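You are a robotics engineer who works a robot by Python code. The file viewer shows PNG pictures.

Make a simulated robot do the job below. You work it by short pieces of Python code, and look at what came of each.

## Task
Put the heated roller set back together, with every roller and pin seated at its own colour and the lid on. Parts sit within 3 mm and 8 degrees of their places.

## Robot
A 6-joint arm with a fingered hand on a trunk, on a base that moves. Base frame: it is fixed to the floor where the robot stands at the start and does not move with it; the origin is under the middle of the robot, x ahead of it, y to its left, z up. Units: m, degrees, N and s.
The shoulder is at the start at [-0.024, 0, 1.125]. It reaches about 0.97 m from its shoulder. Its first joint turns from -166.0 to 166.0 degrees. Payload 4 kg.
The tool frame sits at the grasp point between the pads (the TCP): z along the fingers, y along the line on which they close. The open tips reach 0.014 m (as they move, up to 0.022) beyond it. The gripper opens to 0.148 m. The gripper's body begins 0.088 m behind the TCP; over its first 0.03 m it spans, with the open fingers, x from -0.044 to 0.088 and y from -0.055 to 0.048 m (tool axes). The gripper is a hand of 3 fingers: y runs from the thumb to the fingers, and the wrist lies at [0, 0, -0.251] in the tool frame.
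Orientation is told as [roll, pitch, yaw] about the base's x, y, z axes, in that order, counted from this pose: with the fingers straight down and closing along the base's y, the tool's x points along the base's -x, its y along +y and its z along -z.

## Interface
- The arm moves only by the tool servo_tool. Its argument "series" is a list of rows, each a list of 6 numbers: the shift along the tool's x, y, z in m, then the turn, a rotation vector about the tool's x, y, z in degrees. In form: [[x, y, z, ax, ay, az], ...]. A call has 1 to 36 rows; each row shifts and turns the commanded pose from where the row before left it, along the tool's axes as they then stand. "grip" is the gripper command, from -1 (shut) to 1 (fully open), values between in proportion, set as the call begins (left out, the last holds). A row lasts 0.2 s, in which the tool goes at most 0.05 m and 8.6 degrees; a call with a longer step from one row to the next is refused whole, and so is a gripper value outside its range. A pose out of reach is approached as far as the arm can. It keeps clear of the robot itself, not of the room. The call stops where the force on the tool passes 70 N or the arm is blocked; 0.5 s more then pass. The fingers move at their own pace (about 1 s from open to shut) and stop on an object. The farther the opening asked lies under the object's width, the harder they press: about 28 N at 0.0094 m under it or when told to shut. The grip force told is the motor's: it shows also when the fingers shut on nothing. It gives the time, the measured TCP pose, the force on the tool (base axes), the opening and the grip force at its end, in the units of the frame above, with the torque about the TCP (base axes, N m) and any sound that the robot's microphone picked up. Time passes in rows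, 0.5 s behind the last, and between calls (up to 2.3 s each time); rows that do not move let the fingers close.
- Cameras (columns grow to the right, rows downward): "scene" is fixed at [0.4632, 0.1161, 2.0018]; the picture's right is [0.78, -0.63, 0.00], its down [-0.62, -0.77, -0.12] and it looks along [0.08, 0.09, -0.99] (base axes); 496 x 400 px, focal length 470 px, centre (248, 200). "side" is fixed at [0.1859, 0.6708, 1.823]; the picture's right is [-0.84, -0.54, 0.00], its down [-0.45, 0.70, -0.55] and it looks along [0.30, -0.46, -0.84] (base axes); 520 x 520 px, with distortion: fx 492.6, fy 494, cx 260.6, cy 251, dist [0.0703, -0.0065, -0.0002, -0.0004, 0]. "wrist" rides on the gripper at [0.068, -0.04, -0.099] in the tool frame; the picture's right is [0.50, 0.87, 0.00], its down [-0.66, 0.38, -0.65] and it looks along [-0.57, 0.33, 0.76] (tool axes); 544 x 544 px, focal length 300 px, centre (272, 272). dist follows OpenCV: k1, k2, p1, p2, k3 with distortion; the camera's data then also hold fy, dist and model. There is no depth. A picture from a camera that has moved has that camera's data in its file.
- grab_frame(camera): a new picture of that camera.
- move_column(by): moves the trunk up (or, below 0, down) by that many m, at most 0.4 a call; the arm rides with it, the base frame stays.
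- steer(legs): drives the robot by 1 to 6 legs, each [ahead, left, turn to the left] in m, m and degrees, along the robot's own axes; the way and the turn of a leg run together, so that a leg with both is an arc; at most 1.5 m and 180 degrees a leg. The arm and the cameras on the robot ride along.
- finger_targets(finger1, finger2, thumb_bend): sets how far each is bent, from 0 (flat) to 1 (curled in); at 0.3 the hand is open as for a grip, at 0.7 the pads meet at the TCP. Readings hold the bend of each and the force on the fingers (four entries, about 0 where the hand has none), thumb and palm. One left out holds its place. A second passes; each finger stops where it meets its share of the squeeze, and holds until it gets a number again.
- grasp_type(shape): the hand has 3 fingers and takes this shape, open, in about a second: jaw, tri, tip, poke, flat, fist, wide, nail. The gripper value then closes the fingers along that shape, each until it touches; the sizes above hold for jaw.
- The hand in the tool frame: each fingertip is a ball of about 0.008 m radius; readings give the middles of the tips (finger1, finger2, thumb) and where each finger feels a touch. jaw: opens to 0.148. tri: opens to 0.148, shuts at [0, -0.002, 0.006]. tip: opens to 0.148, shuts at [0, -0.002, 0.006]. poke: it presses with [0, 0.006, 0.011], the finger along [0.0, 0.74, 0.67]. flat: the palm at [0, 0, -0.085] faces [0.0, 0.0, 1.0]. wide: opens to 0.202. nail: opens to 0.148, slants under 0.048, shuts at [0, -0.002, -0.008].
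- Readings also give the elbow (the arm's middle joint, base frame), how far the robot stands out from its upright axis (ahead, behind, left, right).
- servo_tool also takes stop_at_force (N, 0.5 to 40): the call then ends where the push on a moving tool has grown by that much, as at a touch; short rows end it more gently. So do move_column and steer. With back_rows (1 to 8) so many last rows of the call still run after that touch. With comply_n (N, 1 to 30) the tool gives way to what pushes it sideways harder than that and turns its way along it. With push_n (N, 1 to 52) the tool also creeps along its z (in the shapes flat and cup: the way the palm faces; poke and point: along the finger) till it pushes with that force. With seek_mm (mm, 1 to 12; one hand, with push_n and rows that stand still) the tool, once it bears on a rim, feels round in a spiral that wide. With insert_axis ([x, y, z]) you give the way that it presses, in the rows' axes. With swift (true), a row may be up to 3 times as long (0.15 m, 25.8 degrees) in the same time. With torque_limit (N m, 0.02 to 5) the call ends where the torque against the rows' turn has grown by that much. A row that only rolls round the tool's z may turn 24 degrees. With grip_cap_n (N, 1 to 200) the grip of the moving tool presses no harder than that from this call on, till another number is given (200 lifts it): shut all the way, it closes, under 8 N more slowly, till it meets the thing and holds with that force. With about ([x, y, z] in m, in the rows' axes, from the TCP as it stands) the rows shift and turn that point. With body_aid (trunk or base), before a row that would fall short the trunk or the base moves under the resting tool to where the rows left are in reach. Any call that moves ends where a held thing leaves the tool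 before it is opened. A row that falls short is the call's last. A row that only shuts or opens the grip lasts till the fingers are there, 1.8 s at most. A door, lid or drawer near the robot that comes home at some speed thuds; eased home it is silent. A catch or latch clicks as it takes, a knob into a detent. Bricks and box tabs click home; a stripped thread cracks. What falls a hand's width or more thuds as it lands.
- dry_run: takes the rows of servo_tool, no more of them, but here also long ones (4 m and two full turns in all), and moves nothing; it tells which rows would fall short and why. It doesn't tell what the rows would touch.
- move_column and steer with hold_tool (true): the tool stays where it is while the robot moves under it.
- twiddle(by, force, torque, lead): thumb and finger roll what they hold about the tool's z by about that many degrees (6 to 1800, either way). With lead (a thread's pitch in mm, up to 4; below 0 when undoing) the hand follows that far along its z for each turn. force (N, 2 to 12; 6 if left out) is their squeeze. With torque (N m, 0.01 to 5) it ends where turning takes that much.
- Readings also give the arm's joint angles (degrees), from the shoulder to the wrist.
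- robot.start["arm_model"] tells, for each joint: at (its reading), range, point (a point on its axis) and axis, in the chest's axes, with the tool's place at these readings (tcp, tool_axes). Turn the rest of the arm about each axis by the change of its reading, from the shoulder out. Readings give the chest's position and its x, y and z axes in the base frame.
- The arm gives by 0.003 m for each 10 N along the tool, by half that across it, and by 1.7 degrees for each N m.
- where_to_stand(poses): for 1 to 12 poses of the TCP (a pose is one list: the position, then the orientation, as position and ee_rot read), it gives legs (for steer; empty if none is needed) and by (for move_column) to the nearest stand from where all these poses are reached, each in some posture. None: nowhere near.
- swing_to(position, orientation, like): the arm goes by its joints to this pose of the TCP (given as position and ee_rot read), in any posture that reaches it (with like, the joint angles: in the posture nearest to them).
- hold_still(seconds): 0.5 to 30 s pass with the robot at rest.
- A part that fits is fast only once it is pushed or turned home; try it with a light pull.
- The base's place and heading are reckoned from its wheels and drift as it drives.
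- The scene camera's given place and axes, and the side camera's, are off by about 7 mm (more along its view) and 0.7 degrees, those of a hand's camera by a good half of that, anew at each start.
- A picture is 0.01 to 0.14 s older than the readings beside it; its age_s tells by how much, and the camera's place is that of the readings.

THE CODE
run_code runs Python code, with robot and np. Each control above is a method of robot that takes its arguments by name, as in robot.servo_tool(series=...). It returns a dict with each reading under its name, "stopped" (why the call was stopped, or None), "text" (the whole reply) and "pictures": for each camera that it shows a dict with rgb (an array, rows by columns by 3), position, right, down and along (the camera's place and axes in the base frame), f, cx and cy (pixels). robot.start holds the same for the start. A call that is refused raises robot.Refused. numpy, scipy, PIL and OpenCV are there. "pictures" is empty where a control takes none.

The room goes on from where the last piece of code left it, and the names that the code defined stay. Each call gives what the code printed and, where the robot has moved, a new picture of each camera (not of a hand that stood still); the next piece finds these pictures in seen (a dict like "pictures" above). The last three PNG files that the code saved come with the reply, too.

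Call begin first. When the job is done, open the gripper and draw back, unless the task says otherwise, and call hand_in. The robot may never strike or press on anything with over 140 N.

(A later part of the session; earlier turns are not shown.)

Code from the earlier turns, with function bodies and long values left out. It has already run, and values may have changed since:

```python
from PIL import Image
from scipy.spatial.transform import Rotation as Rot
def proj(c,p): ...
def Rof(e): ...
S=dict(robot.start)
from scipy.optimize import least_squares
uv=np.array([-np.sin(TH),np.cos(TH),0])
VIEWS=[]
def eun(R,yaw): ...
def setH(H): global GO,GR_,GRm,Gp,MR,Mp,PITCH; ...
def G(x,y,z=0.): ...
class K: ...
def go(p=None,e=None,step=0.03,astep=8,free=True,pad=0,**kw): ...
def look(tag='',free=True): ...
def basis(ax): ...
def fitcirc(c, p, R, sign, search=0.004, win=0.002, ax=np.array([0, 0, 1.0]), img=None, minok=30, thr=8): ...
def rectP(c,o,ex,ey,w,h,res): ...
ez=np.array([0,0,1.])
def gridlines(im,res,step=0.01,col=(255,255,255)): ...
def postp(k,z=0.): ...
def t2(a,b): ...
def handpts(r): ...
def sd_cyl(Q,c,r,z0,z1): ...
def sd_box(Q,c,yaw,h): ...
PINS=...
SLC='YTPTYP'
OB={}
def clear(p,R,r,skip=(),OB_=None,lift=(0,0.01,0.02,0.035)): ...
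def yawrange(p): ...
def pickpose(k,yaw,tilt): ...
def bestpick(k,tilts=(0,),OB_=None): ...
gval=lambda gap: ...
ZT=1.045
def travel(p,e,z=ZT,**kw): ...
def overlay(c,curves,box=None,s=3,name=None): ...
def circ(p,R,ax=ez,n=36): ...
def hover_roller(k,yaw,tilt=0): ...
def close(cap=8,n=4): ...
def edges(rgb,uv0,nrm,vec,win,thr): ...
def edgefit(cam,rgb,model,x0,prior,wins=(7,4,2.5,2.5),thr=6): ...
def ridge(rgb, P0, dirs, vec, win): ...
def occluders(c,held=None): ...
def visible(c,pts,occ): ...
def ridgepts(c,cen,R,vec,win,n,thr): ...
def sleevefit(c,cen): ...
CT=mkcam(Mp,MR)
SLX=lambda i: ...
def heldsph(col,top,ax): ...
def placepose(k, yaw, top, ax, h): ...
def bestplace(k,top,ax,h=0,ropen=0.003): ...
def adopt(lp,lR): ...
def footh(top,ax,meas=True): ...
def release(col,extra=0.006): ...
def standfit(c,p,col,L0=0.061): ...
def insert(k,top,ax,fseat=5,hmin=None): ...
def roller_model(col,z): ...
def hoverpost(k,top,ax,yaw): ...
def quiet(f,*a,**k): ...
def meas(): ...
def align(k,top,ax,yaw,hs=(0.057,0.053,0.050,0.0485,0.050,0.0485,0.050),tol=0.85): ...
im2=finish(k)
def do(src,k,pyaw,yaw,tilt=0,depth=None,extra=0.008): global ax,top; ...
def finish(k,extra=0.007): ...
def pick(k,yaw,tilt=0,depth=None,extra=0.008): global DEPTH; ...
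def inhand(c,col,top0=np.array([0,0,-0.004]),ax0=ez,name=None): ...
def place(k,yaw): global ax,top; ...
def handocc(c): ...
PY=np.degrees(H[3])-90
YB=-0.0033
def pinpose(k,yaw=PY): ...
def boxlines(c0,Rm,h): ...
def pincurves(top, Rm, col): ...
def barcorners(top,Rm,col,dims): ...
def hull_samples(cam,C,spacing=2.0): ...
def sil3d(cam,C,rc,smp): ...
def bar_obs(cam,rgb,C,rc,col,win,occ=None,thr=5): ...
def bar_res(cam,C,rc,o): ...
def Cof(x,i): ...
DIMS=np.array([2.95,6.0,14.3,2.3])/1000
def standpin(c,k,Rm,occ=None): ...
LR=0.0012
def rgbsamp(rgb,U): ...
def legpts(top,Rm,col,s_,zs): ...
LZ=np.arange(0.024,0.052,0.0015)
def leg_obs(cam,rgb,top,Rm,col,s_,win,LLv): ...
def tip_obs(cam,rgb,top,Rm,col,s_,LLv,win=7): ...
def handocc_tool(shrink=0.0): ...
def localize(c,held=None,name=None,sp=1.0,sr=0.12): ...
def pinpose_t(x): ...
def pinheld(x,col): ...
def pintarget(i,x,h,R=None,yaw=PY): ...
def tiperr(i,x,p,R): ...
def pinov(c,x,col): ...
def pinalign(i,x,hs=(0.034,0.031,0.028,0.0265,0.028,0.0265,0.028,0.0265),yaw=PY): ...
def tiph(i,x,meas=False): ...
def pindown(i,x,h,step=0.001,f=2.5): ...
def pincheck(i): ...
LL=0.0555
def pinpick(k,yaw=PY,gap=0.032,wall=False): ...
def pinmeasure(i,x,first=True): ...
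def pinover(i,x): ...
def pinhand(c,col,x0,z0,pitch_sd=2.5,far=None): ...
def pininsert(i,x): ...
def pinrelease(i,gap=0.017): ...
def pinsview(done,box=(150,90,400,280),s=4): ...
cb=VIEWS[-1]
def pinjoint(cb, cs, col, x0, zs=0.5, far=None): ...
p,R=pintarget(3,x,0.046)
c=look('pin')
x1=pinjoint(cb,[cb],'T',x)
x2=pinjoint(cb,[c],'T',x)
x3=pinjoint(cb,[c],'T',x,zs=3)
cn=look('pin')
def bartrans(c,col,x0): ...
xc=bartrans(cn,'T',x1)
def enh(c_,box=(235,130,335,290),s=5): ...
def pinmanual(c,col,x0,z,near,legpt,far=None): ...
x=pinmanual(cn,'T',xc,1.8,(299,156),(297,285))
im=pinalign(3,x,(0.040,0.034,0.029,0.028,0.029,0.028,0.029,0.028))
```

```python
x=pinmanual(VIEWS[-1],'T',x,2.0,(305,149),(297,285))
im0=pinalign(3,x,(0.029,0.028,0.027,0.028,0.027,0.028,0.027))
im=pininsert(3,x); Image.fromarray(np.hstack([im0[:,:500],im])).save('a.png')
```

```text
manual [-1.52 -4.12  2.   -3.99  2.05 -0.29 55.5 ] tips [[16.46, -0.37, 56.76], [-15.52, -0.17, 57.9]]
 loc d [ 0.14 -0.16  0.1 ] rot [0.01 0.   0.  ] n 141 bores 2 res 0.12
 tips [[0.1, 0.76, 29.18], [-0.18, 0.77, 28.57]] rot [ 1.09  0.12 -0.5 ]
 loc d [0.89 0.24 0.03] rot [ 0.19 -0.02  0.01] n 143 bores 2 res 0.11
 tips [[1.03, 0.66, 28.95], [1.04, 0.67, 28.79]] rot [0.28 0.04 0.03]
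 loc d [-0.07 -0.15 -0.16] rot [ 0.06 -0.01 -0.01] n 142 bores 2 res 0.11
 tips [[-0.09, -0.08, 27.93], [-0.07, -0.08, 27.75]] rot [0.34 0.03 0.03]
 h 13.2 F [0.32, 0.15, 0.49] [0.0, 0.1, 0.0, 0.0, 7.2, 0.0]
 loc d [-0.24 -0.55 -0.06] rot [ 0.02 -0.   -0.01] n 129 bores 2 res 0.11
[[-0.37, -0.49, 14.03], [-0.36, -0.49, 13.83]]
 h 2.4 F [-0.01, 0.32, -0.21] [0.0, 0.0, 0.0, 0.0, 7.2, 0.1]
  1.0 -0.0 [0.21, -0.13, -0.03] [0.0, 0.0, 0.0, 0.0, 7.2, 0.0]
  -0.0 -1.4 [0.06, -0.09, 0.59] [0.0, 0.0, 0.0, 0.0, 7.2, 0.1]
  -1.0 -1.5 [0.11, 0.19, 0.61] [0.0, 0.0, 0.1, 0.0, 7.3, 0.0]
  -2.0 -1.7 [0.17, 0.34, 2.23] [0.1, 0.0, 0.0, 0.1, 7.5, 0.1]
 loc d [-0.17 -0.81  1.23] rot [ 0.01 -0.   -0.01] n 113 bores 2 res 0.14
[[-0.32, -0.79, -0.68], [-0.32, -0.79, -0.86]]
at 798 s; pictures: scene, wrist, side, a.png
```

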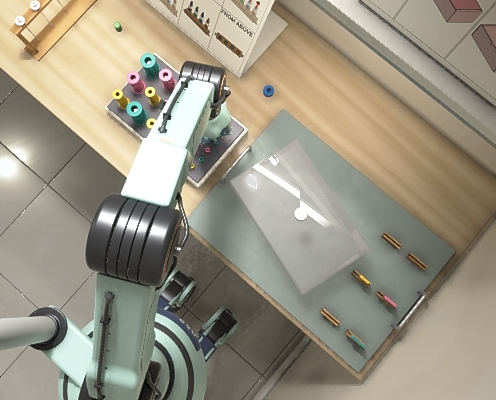

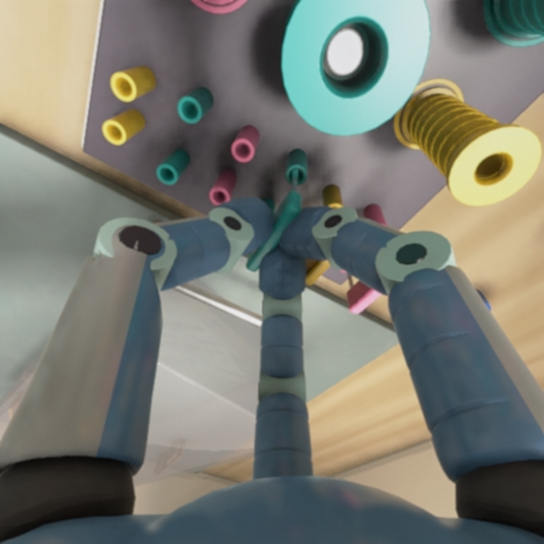

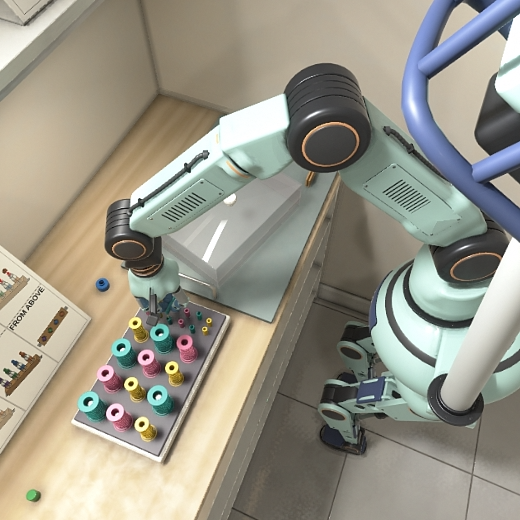

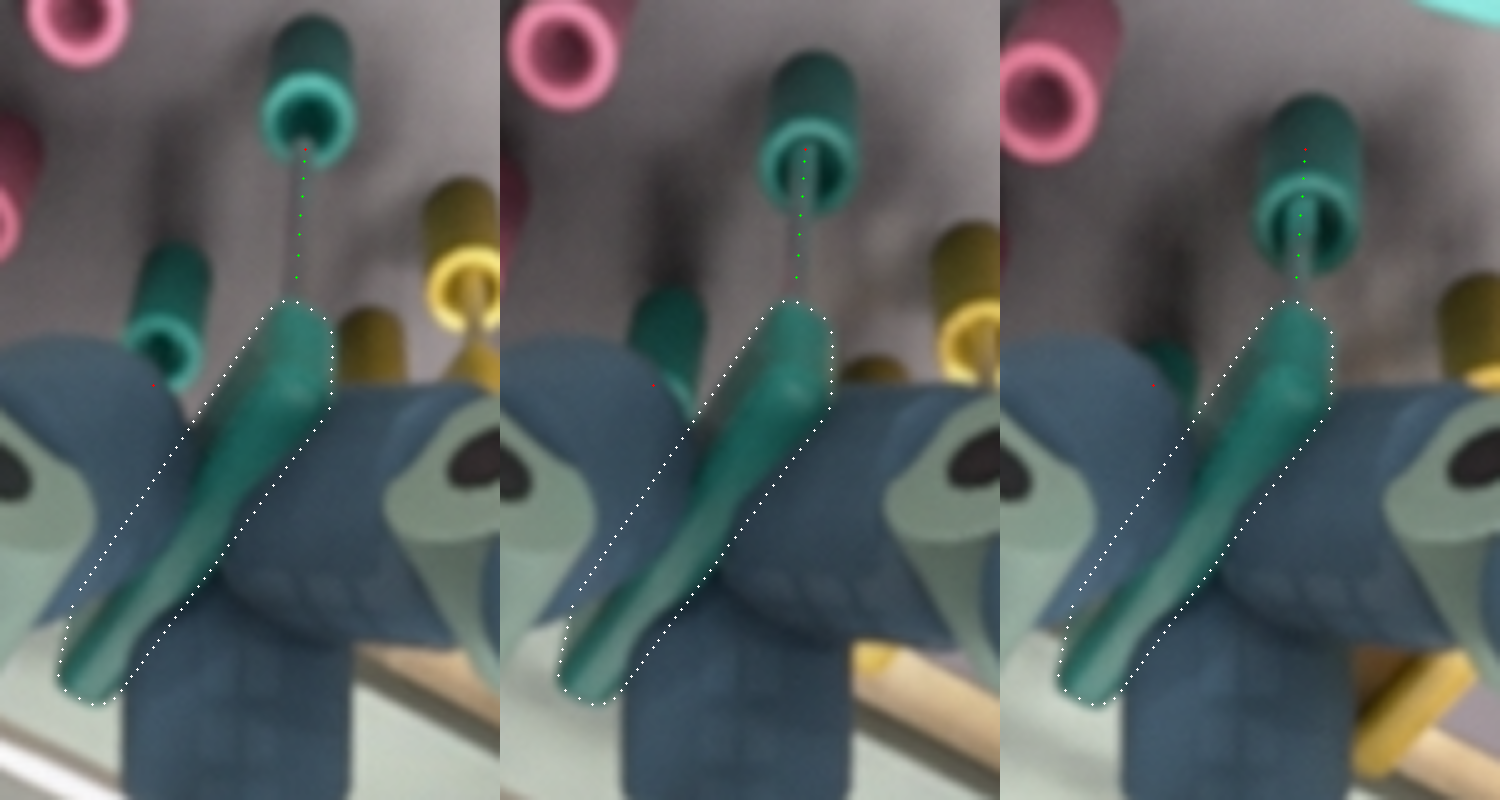

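```python
go(K.p+ez*0.001,free=False); pinrelease(3)
go(K.p+ez*0.02,[0,0,PY]); go(G(0.03,-0.165,0.105),PY); Image.fromarray(pinsview([3,4,5])).save('b.png')
PD=0.008
def travel(p,e,z=ZT,step=0.025,**kw):
    if K.p[2]<z-0.004: 
        r=go([K.p[0],K.p[1],z],step=0.015,**kw)
        if r['stopped']: return r
    return go([p[0],p[1],z],e,step=step,**kw)
x,im0=pinpick('pP2',wall=True); x,im1=pinmeasure(2,x); cb=VIEWS[-1]; print(S['finger forces'],S['fingertips'])
Image.fromarray(np.hstack([im0,im1,overlay(cb,[],(235,130,335,290),5)])).save('a.png')
```

```text
released 0.0163 [0.2, -0.4, -0.4] [0.0, 0.0, 0.0, 0.1, 0.0, 0.1]
 loc d [-0.5   0.24  0.3 ] rot [0.02 0.1  0.04] n 118 bores 1 res 0.12
pick pP2 (0.0117, 'hR14')
 pin pP2 [ -2.19  -0.77 -16.98   0.11  -0.25] n 73 / 74 res 0.23
 pin pP2 [ 0.24 -0.16 -1.48  0.05  0.82] n 70 / 83 res 0.08
 tool [-0. -3. -2.]
 gap 0.0077 [6.6, 5.7, 0.0, 0.0, 6.8, 0.0] [0.7, 0.19, 0.14] [[0.0046, 0.0047, 0.0053], [-0.0071, 0.0049, 0.0054], [-0.0003, -0.0116, 0.0056]]
 pin x [-1.31 -4.18 -2.01 -3.66  0.72  0.27 55.5 ] tips [[12.39, -0.58, 53.21], [-13.61, -0.69, 53.54]] nbar 61 nleg 19 tip 0.91 res 0.09
 pin x [-1.31 -4.18 -2.01 -3.66  0.72  0.27 55.5 ] tips [[12.39, -0.58, 53.21], [-13.61, -0.69, 53.54]] nbar 61 nleg 19 tip 0.91 res 0.09
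[7.9, 0.0, 0.0, 0.0, 7.4, 0.1] [[0.0046, 0.0047, 0.0053], [-0.0069, 0.0051, 0.0044], [-0.0002, -0.0129, 0.006]]
at 833 s; pictures: scene, wrist, side, b.png, a.png
```

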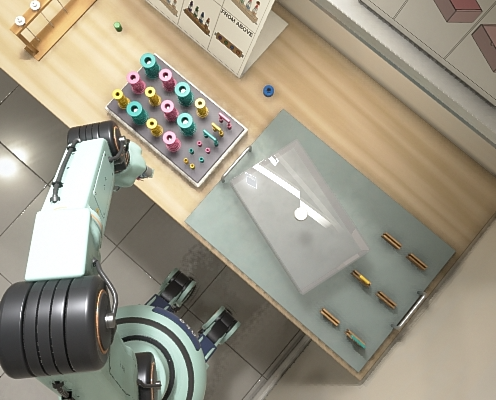

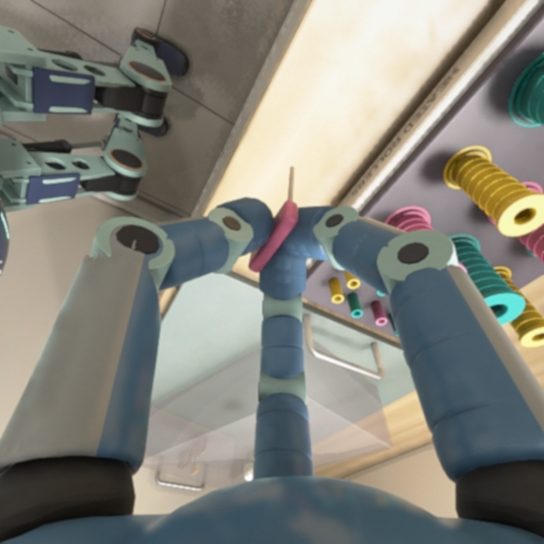

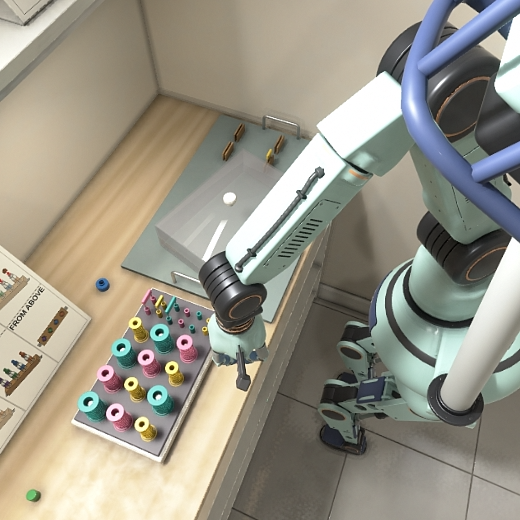

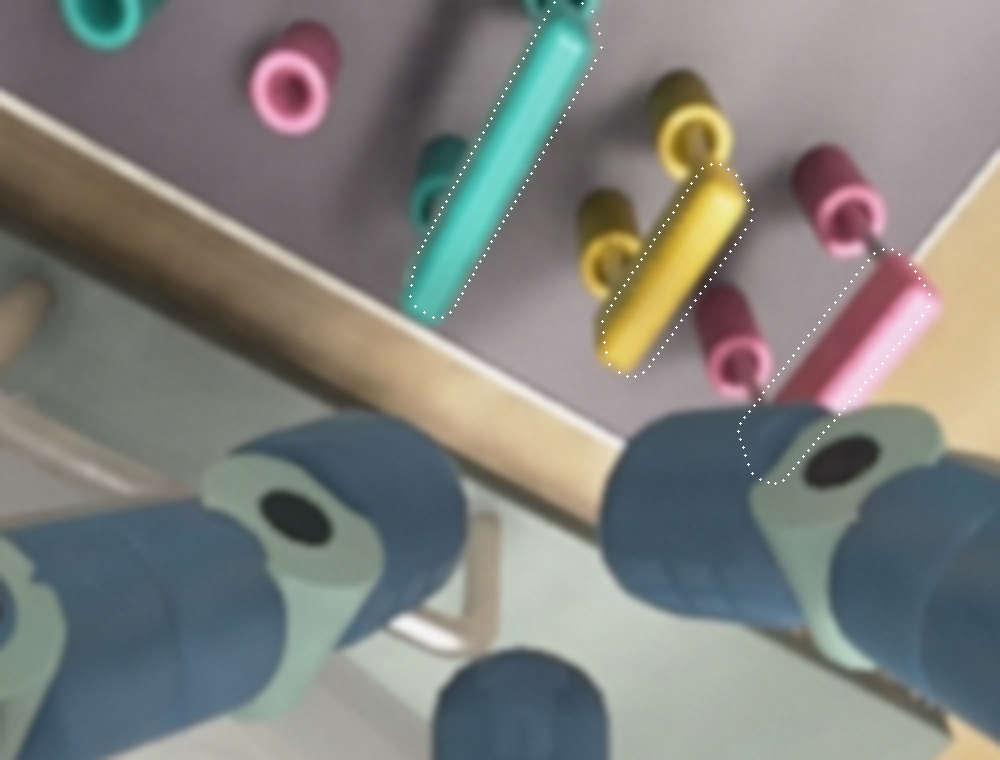

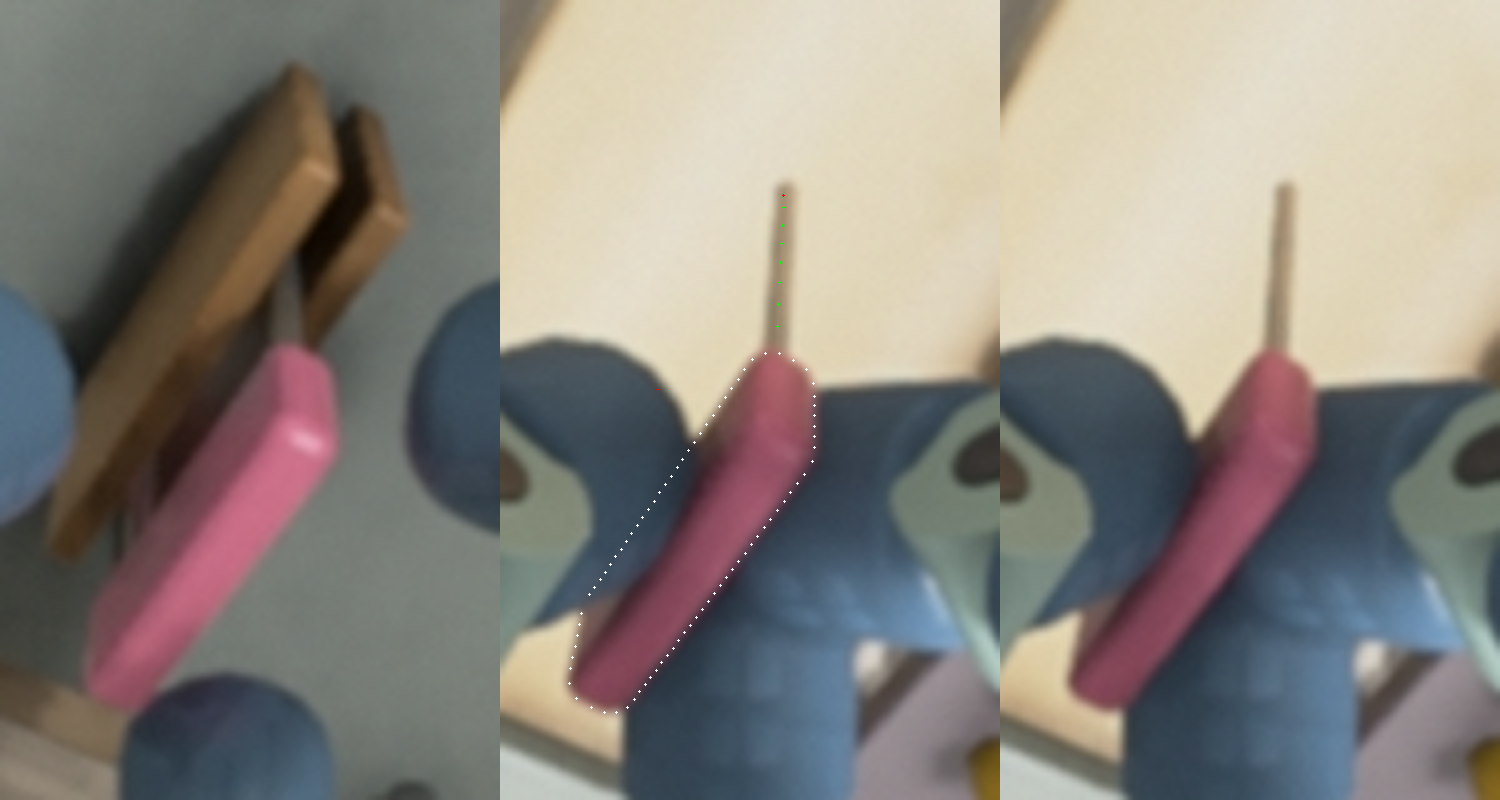

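```python
def pinover(i,x):
    p,R=pintarget(i,x,0.046); r=travel(p,eun(R,PY),z=1.012,step=0.015); assert not r['stopped']
    r=go(p,step=0.01); assert not r['stopped']
    im=pinalign(i,x,(0.038,0.033,0.029,0.028,0.029,0.028,0.029,0.028))
    print([(h,r_,clear(*pintarget(i,x,h),r_,('sl%d'%i,))) for h in (0,0.004,0.008) for r_ in (0.008,0.016)])
    return im
Image.fromarray(pinover(2,x)).save('a.png')
```

```text
loc d [-0.03 -0.85 -0.39] rot [ 0.04 -0.03 -0.  ] n 130 bores 2 res 0.09
 tips [[-0.5, -0.91, 45.03], [-0.55, -0.91, 45.05]] rot [-0.04 -0.02 -0.1 ]
 loc d [-0.15  0.72  1.06] rot [ 0.05 -0.02  0.02] n 113 bores 2 res 0.08
 tips [[0.01, 1.01, 39.44], [-0.03, 1.01, 39.45]] rot [-0.02 -0.04 -0.1 ]
 loc d [ 0.36 -0.15 -0.15] rot [ 0.03 -0.02  0.03] n 111 bores 2 res 0.1
 tips [[0.4, -0.23, 32.7], [0.36, -0.23, 32.7]] rot [ 0.02 -0.06 -0.09]
 loc d [ 0.13 -0.21 -0.03] rot [ 0.02 -0.01  0.04] n 107 bores 2 res 0.09
 tips [[-0.03, -0.31, 29.11], [-0.07, -0.31, 29.11]] rot [ 0.01 -0.08 -0.1 ]
[(0, 0.008, (0.0009, 'pin3')), (0, 0.016, (-0.0026, 'pin3')), (0.004, 0.008, (0.0028, 'pin3')), (0.004, 0.016, (-0.0008, 'pin3')), (0.008, 0.008, (0.0047, 'pin3')), (0.008, 0.016, (0.0012, 'pin3'))]
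at 841 s; pictures: scene, wrist, side, a.png
```

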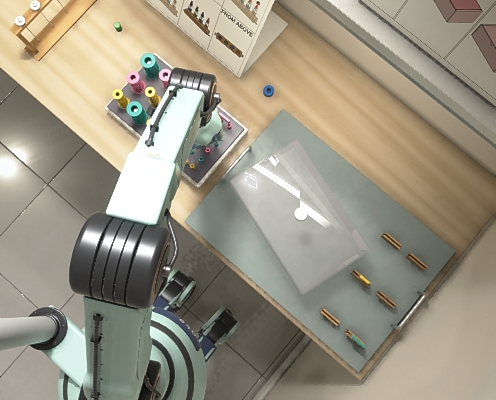

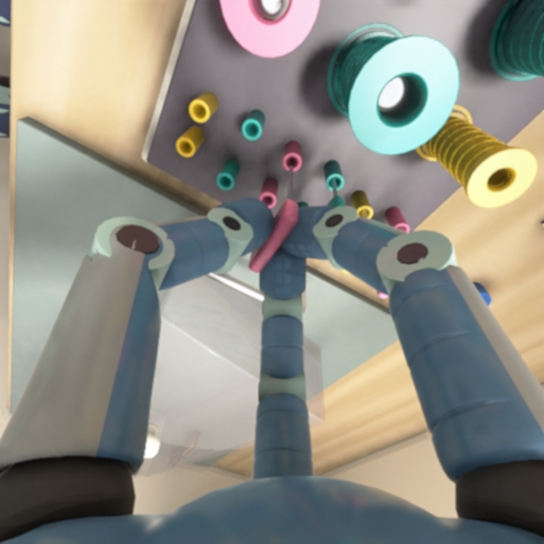

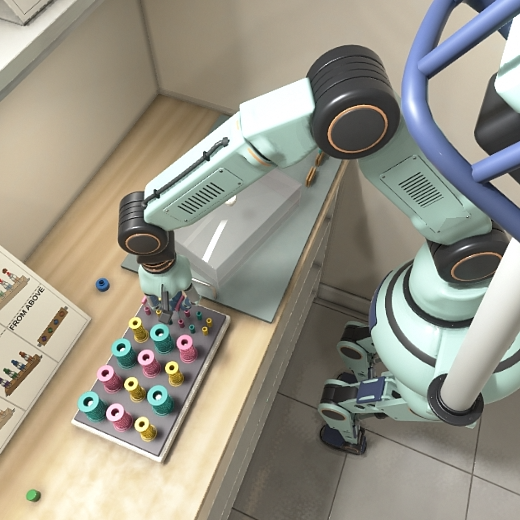

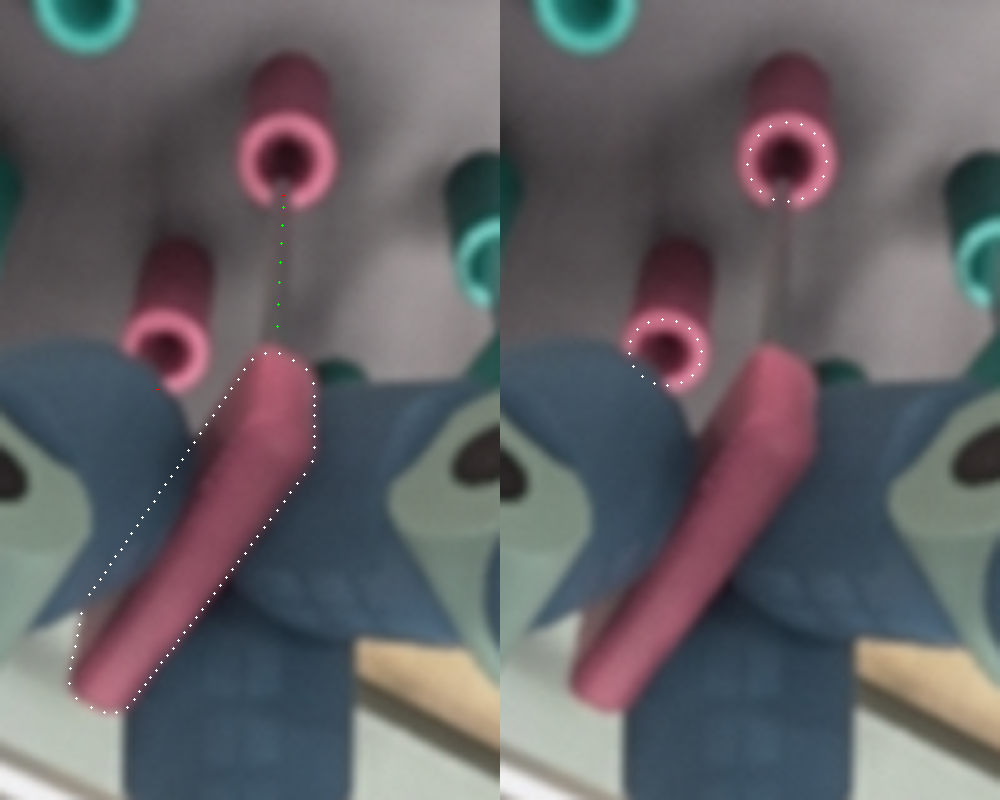

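```python
def pininsert2(i,x,hrel=0.003):
    col=SLC[i]; r=pindown(i,x,0.014); assert not r['stopped']
    c=look('in',free=False); lp,lR,n=localize(c,pinheld(x,col)); e=tiperr(i,x,lp,lR); print(e.round(2).tolist()); t=[pinov(c,x,col)]
    K.p=K.p+0.5*(lp-K.p); d=-tiperr(i,x,K.p,lR).mean(0)/1000; d[2]=-0.002; go(K.p+GR_@d,free=False)
    r=pindown(i,x,hrel,0.0015,3); assert not r['stopped']
    c=look('in',free=False); t.append(pinov(c,x,col))
    return np.hstack(t)
im=pininsert2(2,x,0.0025); Image.fromarray(im).save('b.png'); pinrelease(2,0.016)
go(K.p+ez*0.02,[0,0,PY]); go(G(0.005,-0.155,0.105),PY); Image.fromarray(pinsview([2,3,4,5],(170,70,420,260))).save('a.png')
```

```text
h 12.7 F [-0.09, -0.25, 0.02] [8.1, 0.1, 0.0, 0.0, 7.2, 0.0]
 loc d [ 0.8   0.06 -0.71] rot [-0.   -0.02  0.06] n 85 bores 1 res 0.1
[[0.71, -0.28, 13.28], [0.7, -0.28, 13.29]]
 h 2.2 F [0.34, 0.07, 0.19] [8.2, 0.0, 0.1, 0.1, 7.4, 0.0]
 released 0.0162 [-0.7, -0.4, 0.2] [0.0, 0.1, 0.0, 0.0, 0.1, 0.0]
 loc d [ 1.1  -0.64  0.1 ] rot [ 0.04  0.04 -0.09] n 103 bores 1 res 0.12
at 854 s; pictures: scene, wrist, side, b.png, a.png
```

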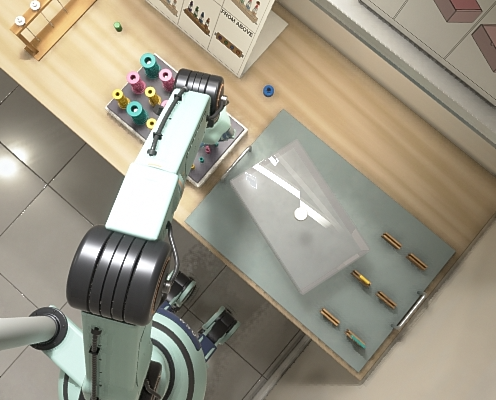

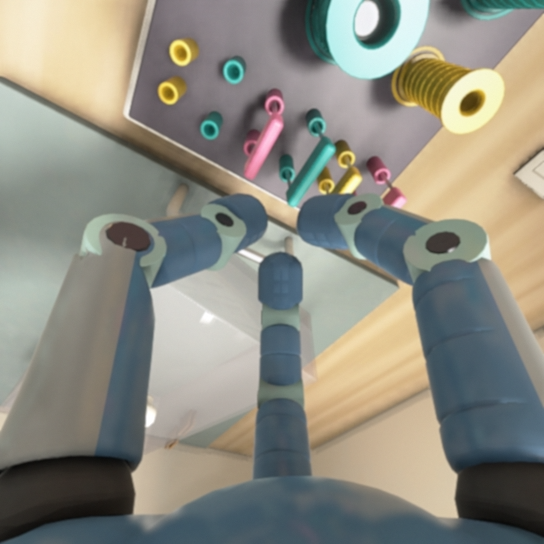

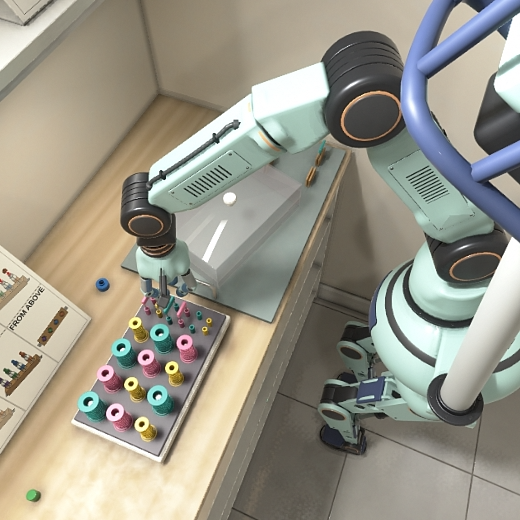

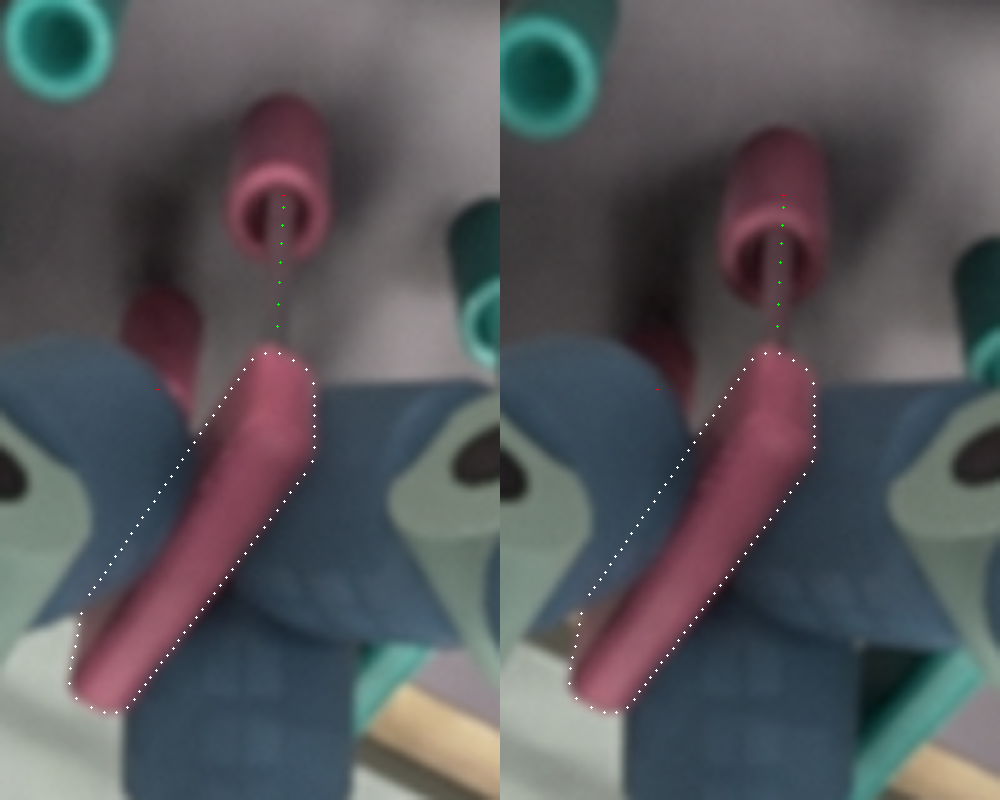

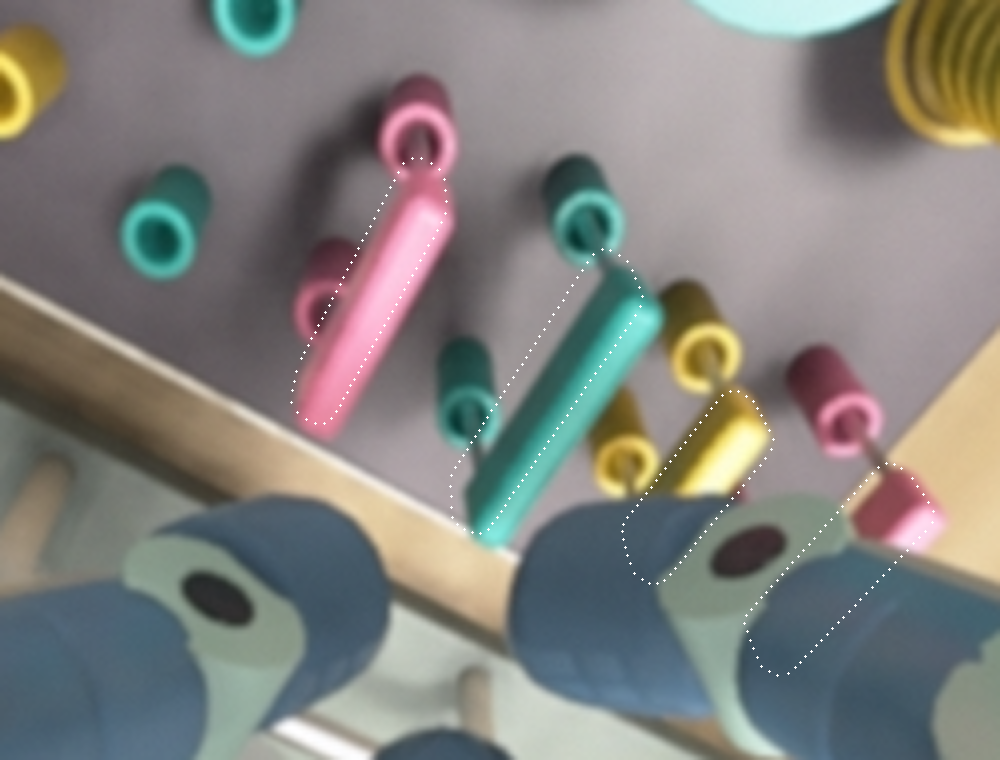

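```python
x,im0=pinpick('pT1',wall=True); x,im1=pinmeasure(1,x); cb=VIEWS[-1]; print(S['finger forces'],S['fingertips'])
x=pinjoint(cb,[cb],'T',x,zs=0.25)
im2=pinover(1,x)
Image.fromarray(np.hstack([im0,pinov(cb,x,'T'),im2])).save('a.png')
```

```text
pick pT1 (0.012, 'wall')
 pin pT1 [ -2.04  -0.99 -11.46   0.17   1.34] n 83 / 83 res 0.52
Traceback (most recent call last):
  File "code84", line 2, in <module>
    x,im0=pinpick('pT1',wall=True); x,im1=pinmeasure(1,x); cb=VIEWS[-1]; print(S['finger forces'],S['fingertips'])
          ~~~~~~~^^^^^^^^^^^^^^^^^
  File "code70", line 11, in pinpick
    c=look('pin'); PINS[k],Rn=standpin(c,k,R); p,R=pinpose(k,yaw)
                              ~~~~~~~~^^^^^^^
  File "code61", line 11, in standpin
    assert o[2].sum()>20 and np.median(np.abs(s.fun[:-9]))<0.4
           ^^^^^^^^^^^^^^^^^^^^^^^^^^^^^^^^^^^^^^^^^^^^^^^^^^^
AssertionError
at 865 s; pictures: scene, wrist, side
```

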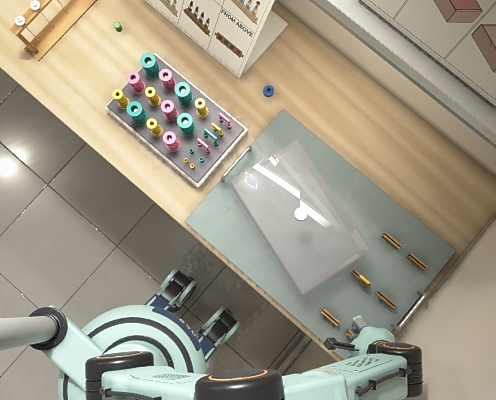

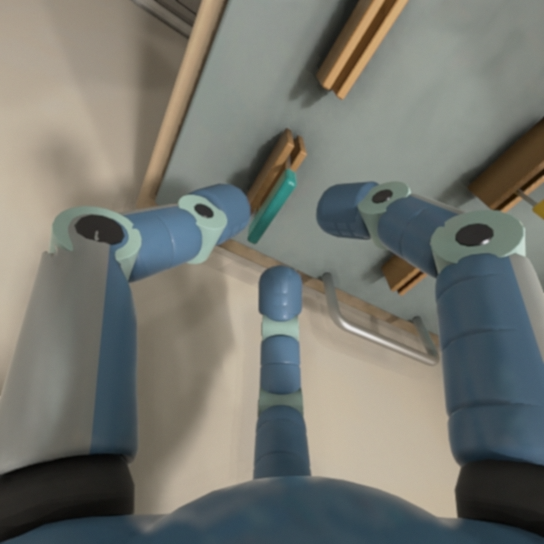

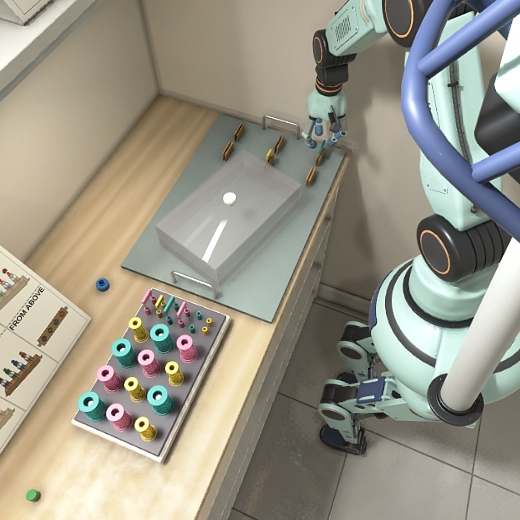

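```python
def standpin(c,k,Rm,occ=None):
    col=k[1]; x=np.zeros(5)
    Cf=lambda x:barcorners(PINS[k]+np.array([x[0],x[1],0])/1000,Rm@Rot.from_rotvec(x[2:5]/57.3).as_matrix(),col,DIMS)
    for win in (7,4,2.5,2.5):
        o=bar_obs(c,c['rgb'],Cf(x),DIMS[3],col,win,occ)
        s=least_squares(lambda x:np.r_[bar_res(c,Cf(x),DIMS[3],o),np.tile(x[2:5]*[0.2,0.6,0.3],12)],x,loss='soft_l1',f_scale=0.4); x=s.x
    print(' pin',k,x.round(2),'n',o[2].sum(),'/',len(o[2]),'res',np.median(np.abs(s.fun[:-36])).round(2))
    assert o[2].sum()>20 and np.median(np.abs(s.fun[:-36]))<0.9
    return PINS[k]+np.array([x[0],x[1],0])/1000,Rm@Rot.from_rotvec(x[2:5]/57.3).as_matrix()
def pingrab(k,yaw=PY,off=np.zeros(3)):
    p,R=pinpose(k,yaw)
    c=look('pin'); PINS[k],Rn=standpin(c,k,R); p,R=pinpose(k,yaw)
    go([p[0],p[1],K.p[2]-0.004],free=False); r=go(p,step=0.004,stop_at_force=4,free=False); assert not r['stopped']
    c0=look('pre'); q,Rn=standpin(c0,k,R); tq=R.T@(q-K.p); print(' tool',(tq*1000).round(1))
    d=tq-np.array([0,YB,tq[2]])
    if np.linalg.norm(d)>0.0012: go(K.p+R@d*0.8,free=False); tq=tq-0.8*d
    r=close(8); print(' gap',r['finger_gap'],r['finger forces'],r['mean force'],r['fingertips']); assert r['finger forces'][4]>1
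    r=go(K.p+ez*0.035,step=0.004,free=False,stop_at_force=6); assert not r['stopped']
    del OB[k]; r=go(K.p+ez*0.03+off,step=0.015); assert not r['stopped']
    return np.r_[tq*1000,0,0,0,LL*1000],overlay(c0,[],(235,130,335,290),5)
x,im0=pingrab('pT1',off=uv*0.06); x,im1=pinmeasure(1,x); cb=VIEWS[-1]; print(S['finger forces'],S['fingertips'])
x=pinjoint(cb,[cb],'T',x,zs=0.25)
im2=pinover(1,x)
Image.fromarray(np.hstack([im0,pinov(cb,x,'T'),im2])).save('a.png')
```

```text
pin pT1 [-1.69 -0.97 -4.61  0.11  0.73] n 85 / 85 res 0.21
 pin pT1 [ 0.1   0.37 -3.8   0.14  0.41] n 95 / 95 res 0.22
 tool [ 0.2 -3.2 -2. ]
 gap 0.0078 [6.2, 4.5, 0.0, 0.1, 7.2, 0.0] [0.3, 0.27, 0.22] [[0.0056, 0.0064, 0.0047], [-0.0082, 0.0059, 0.0045], [0.0002, -0.0118, 0.0054]]
 pin x [-1.75 -4.39 -2.   -7.43  0.83  0.45 55.5 ] tips [[15.03, 2.9, 52.78], [-16.97, 2.68, 53.26]] nbar 68 nleg 19 tip 0.94 res 0.09
 pin x [-1.75 -4.39 -2.   -7.43  0.84  0.45 55.5 ] tips [[15.03, 2.9, 52.78], [-16.97, 2.67, 53.27]] nbar 68 nleg 19 tip 0.94 res 0.09
[7.5, 5.2, 0.1, 0.0, 7.6, 0.0] [[0.005, 0.0054, 0.0049], [-0.0082, 0.0049, 0.0033], [0.0002, -0.0118, 0.0054]]
 joint [-1.87 -4.19 -1.73 -7.44  0.85 -0.04 55.5 ] tips [[14.95, 2.97, 53.06], [-17.05, 3.02, 53.53]] n [np.int64(37)] res 0.08
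 loc d [ 0.41  0.12 -0.02] rot [ 0.09 -0.08  0.15] n 95 bores 3 res 0.08
 tips [[0.35, 0.73, 46.4], [0.47, 0.73, 46.42]] rot [-0.02 -0.13  0.23]
 loc d [ 0.39 -0.53  0.47] rot [-0.   -0.03  0.11] n 80 bores 2 res 0.08
 tips [[0.12, -0.58, 38.68], [0.29, -0.58, 38.74]] rot [-0.08 -0.17  0.29]
 loc d [ 0.57 -0.24 -0.72] rot [ 0.04 -0.03  0.06] n 71 bores 2 res 0.08
 tips [[0.38, -0.27, 31.92], [0.55, -0.27, 31.98]] rot [-0.08 -0.18  0.31]
[(0, 0.008, (0.0003, 'pin2')), (0, 0.016, (-0.0021, 'pin2')), (0.004, 0.008, (0.0023, 'pin2')), (0.004, 0.016, (-0.0007, 'pin2')), (0.008, 0.008, (0.0044, 'pin2')), (0.008, 0.016, (0.0011, 'pin2'))]
at 891 s; pictures: scene, wrist, side, a.png
```

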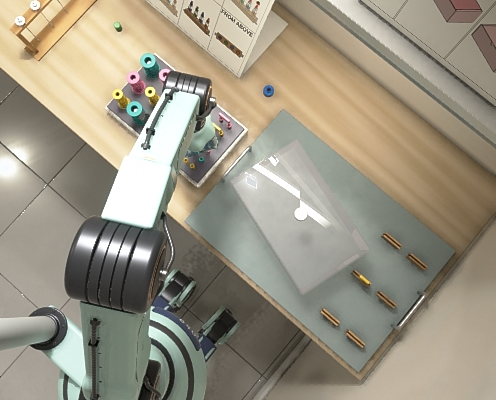

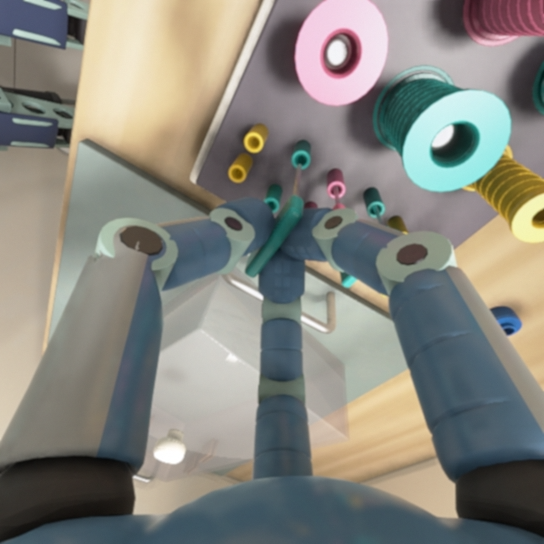

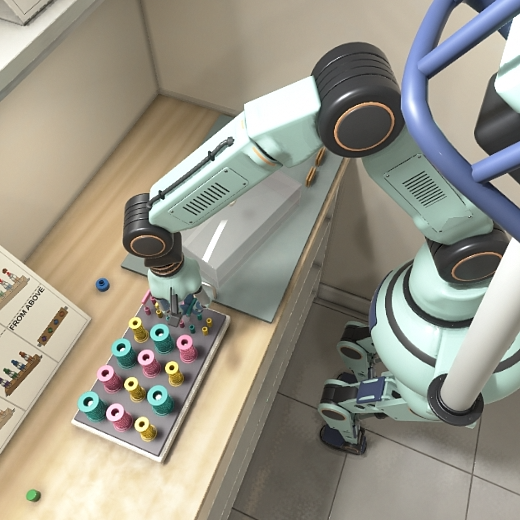

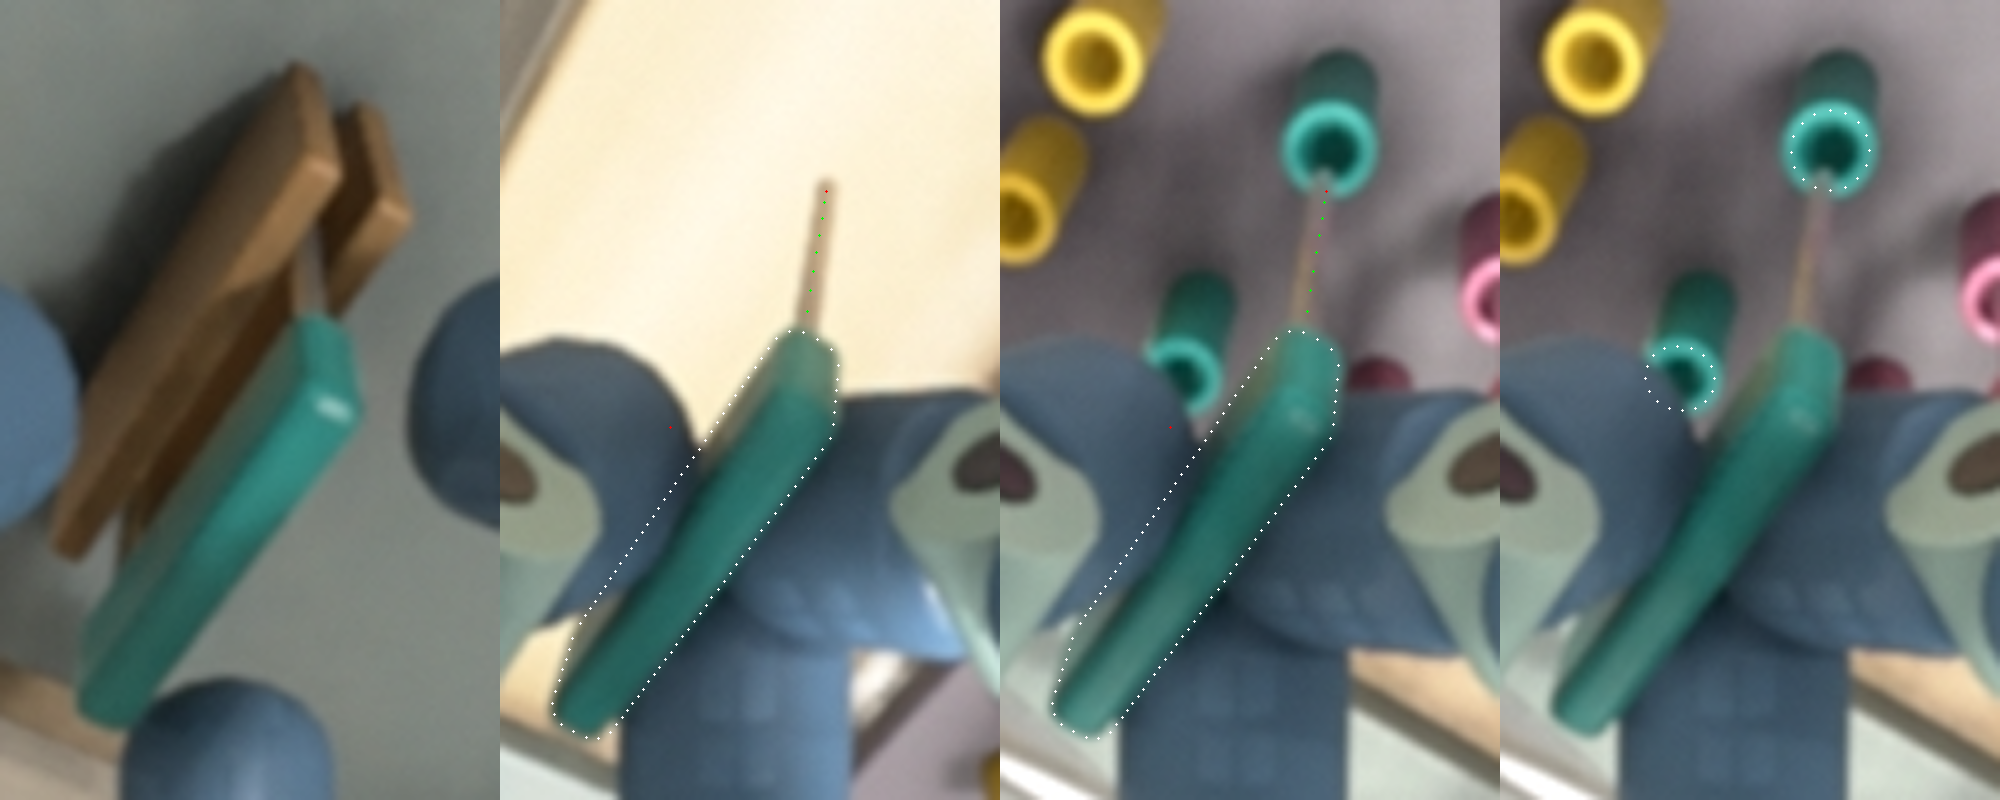

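```python
x=pinmanual(VIEWS[-1],'T',x,-1.5,(322,181),(304,300))
im0=pinalign(1,x,(0.030,0.028,0.027,0.028,0.027,0.028,0.027))
im=pininsert2(1,x,0.004); Image.fromarray(np.hstack([im0[:,:500],im])).save('b.png'); pinrelease(1,0.016)
go(K.p+ez*0.02,[0,0,PY]); go(G(-0.015,-0.155,0.11),PY); Image.fromarray(pinsview([1,2,3,4,5],(170,60,420,250))).save('a.png')
R_=Rof([0,0,PY])
for yaw in (PY,PY-180):
    for g_ in (0.032,0.026,0.022):
        print(yaw,g_,clear(*pinpose('pY1',yaw),0.008+g_/2,('pY1','stpY1')))
```

```text
manual [-1.81 -4.14 -1.5  -6.38  1.44 -0.11 55.5 ] tips [[15.58, 1.97, 53.24], [-16.41, 2.08, 54.04]]
 loc d [ 0.28 -0.14 -0.35] rot [ 0.03 -0.01  0.02] n 70 bores 2 res 0.06
 tips [[-0.63, 0.36, 31.88], [-0.44, 0.36, 31.59]] rot [0.33 0.97 0.35]
 loc d [-0.63 -0.86  0.24] rot [ 0.15  0.07 -0.1 ] n 78 bores 2 res 0.08
 tips [[-0.94, -0.73, 30.57], [-1.05, -0.72, 30.42]] rot [ 0.23  0.21 -0.2 ]
 loc d [-0.37  0.74  0.09] rot [0.11 0.   0.06] n 70 bores 2 res 0.1
 tips [[-0.23, 1.2, 27.97], [-0.32, 1.2, 27.75]] rot [ 0.36  0.22 -0.16]
 loc d [ 0.46  0.56 -0.07] rot [ 0.08 -0.    0.02] n 70 bores 2 res 0.07
 tips [[0.61, 0.53, 27.06], [0.54, 0.54, 26.8]] rot [ 0.43  0.22 -0.14]
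 loc d [-0.43 -0.35 -0.1 ] rot [0.01 0.01 0.  ] n 69 bores 2 res 0.04
 tips [[-0.45, -0.25, 28.03], [-0.53, -0.25, 27.77]] rot [ 0.45  0.23 -0.13]
 h 15.0 F [-0.25, 0.17, 0.45] [7.7, 0.0, 0.1, 0.1, 7.0, 0.1]
 loc d [ 0.59 -0.74  0.79] rot [ 0.01 -0.    0.02] n 64 bores 2 res 0.06
[[0.3, -0.91, 14.93], [0.24, -0.91, 14.66]]
 h 5.2 F [-0.22, 0.12, -0.32] [8.1, 0.0, 0.0, 0.1, 7.3, 0.0]
 released 0.0151 [-0.1, -0.3, 0.2] [0.0, 0.1, 0.0, 0.0, 0.0, 0.0]
 loc d [ 0.65 -0.52 -0.58] rot [-0.02 -0.11  0.05] n 79 bores 2 res 0.11
-79.28763064684026 0.032 (-0.0083, 'lid')
-79.28763064684026 0.026 (-0.0062, 'lid')
-79.28763064684026 0.022 (-0.0046, 'lid')
-259.2876306468403 0.032 (0.0063, 'lid')
-259.2876306468403 0.026 (0.0078, 'lid')
-259.2876306468403 0.022 (0.0088, 'lid')
at 905 s; pictures: scene, wrist, side, b.png, a.png
```

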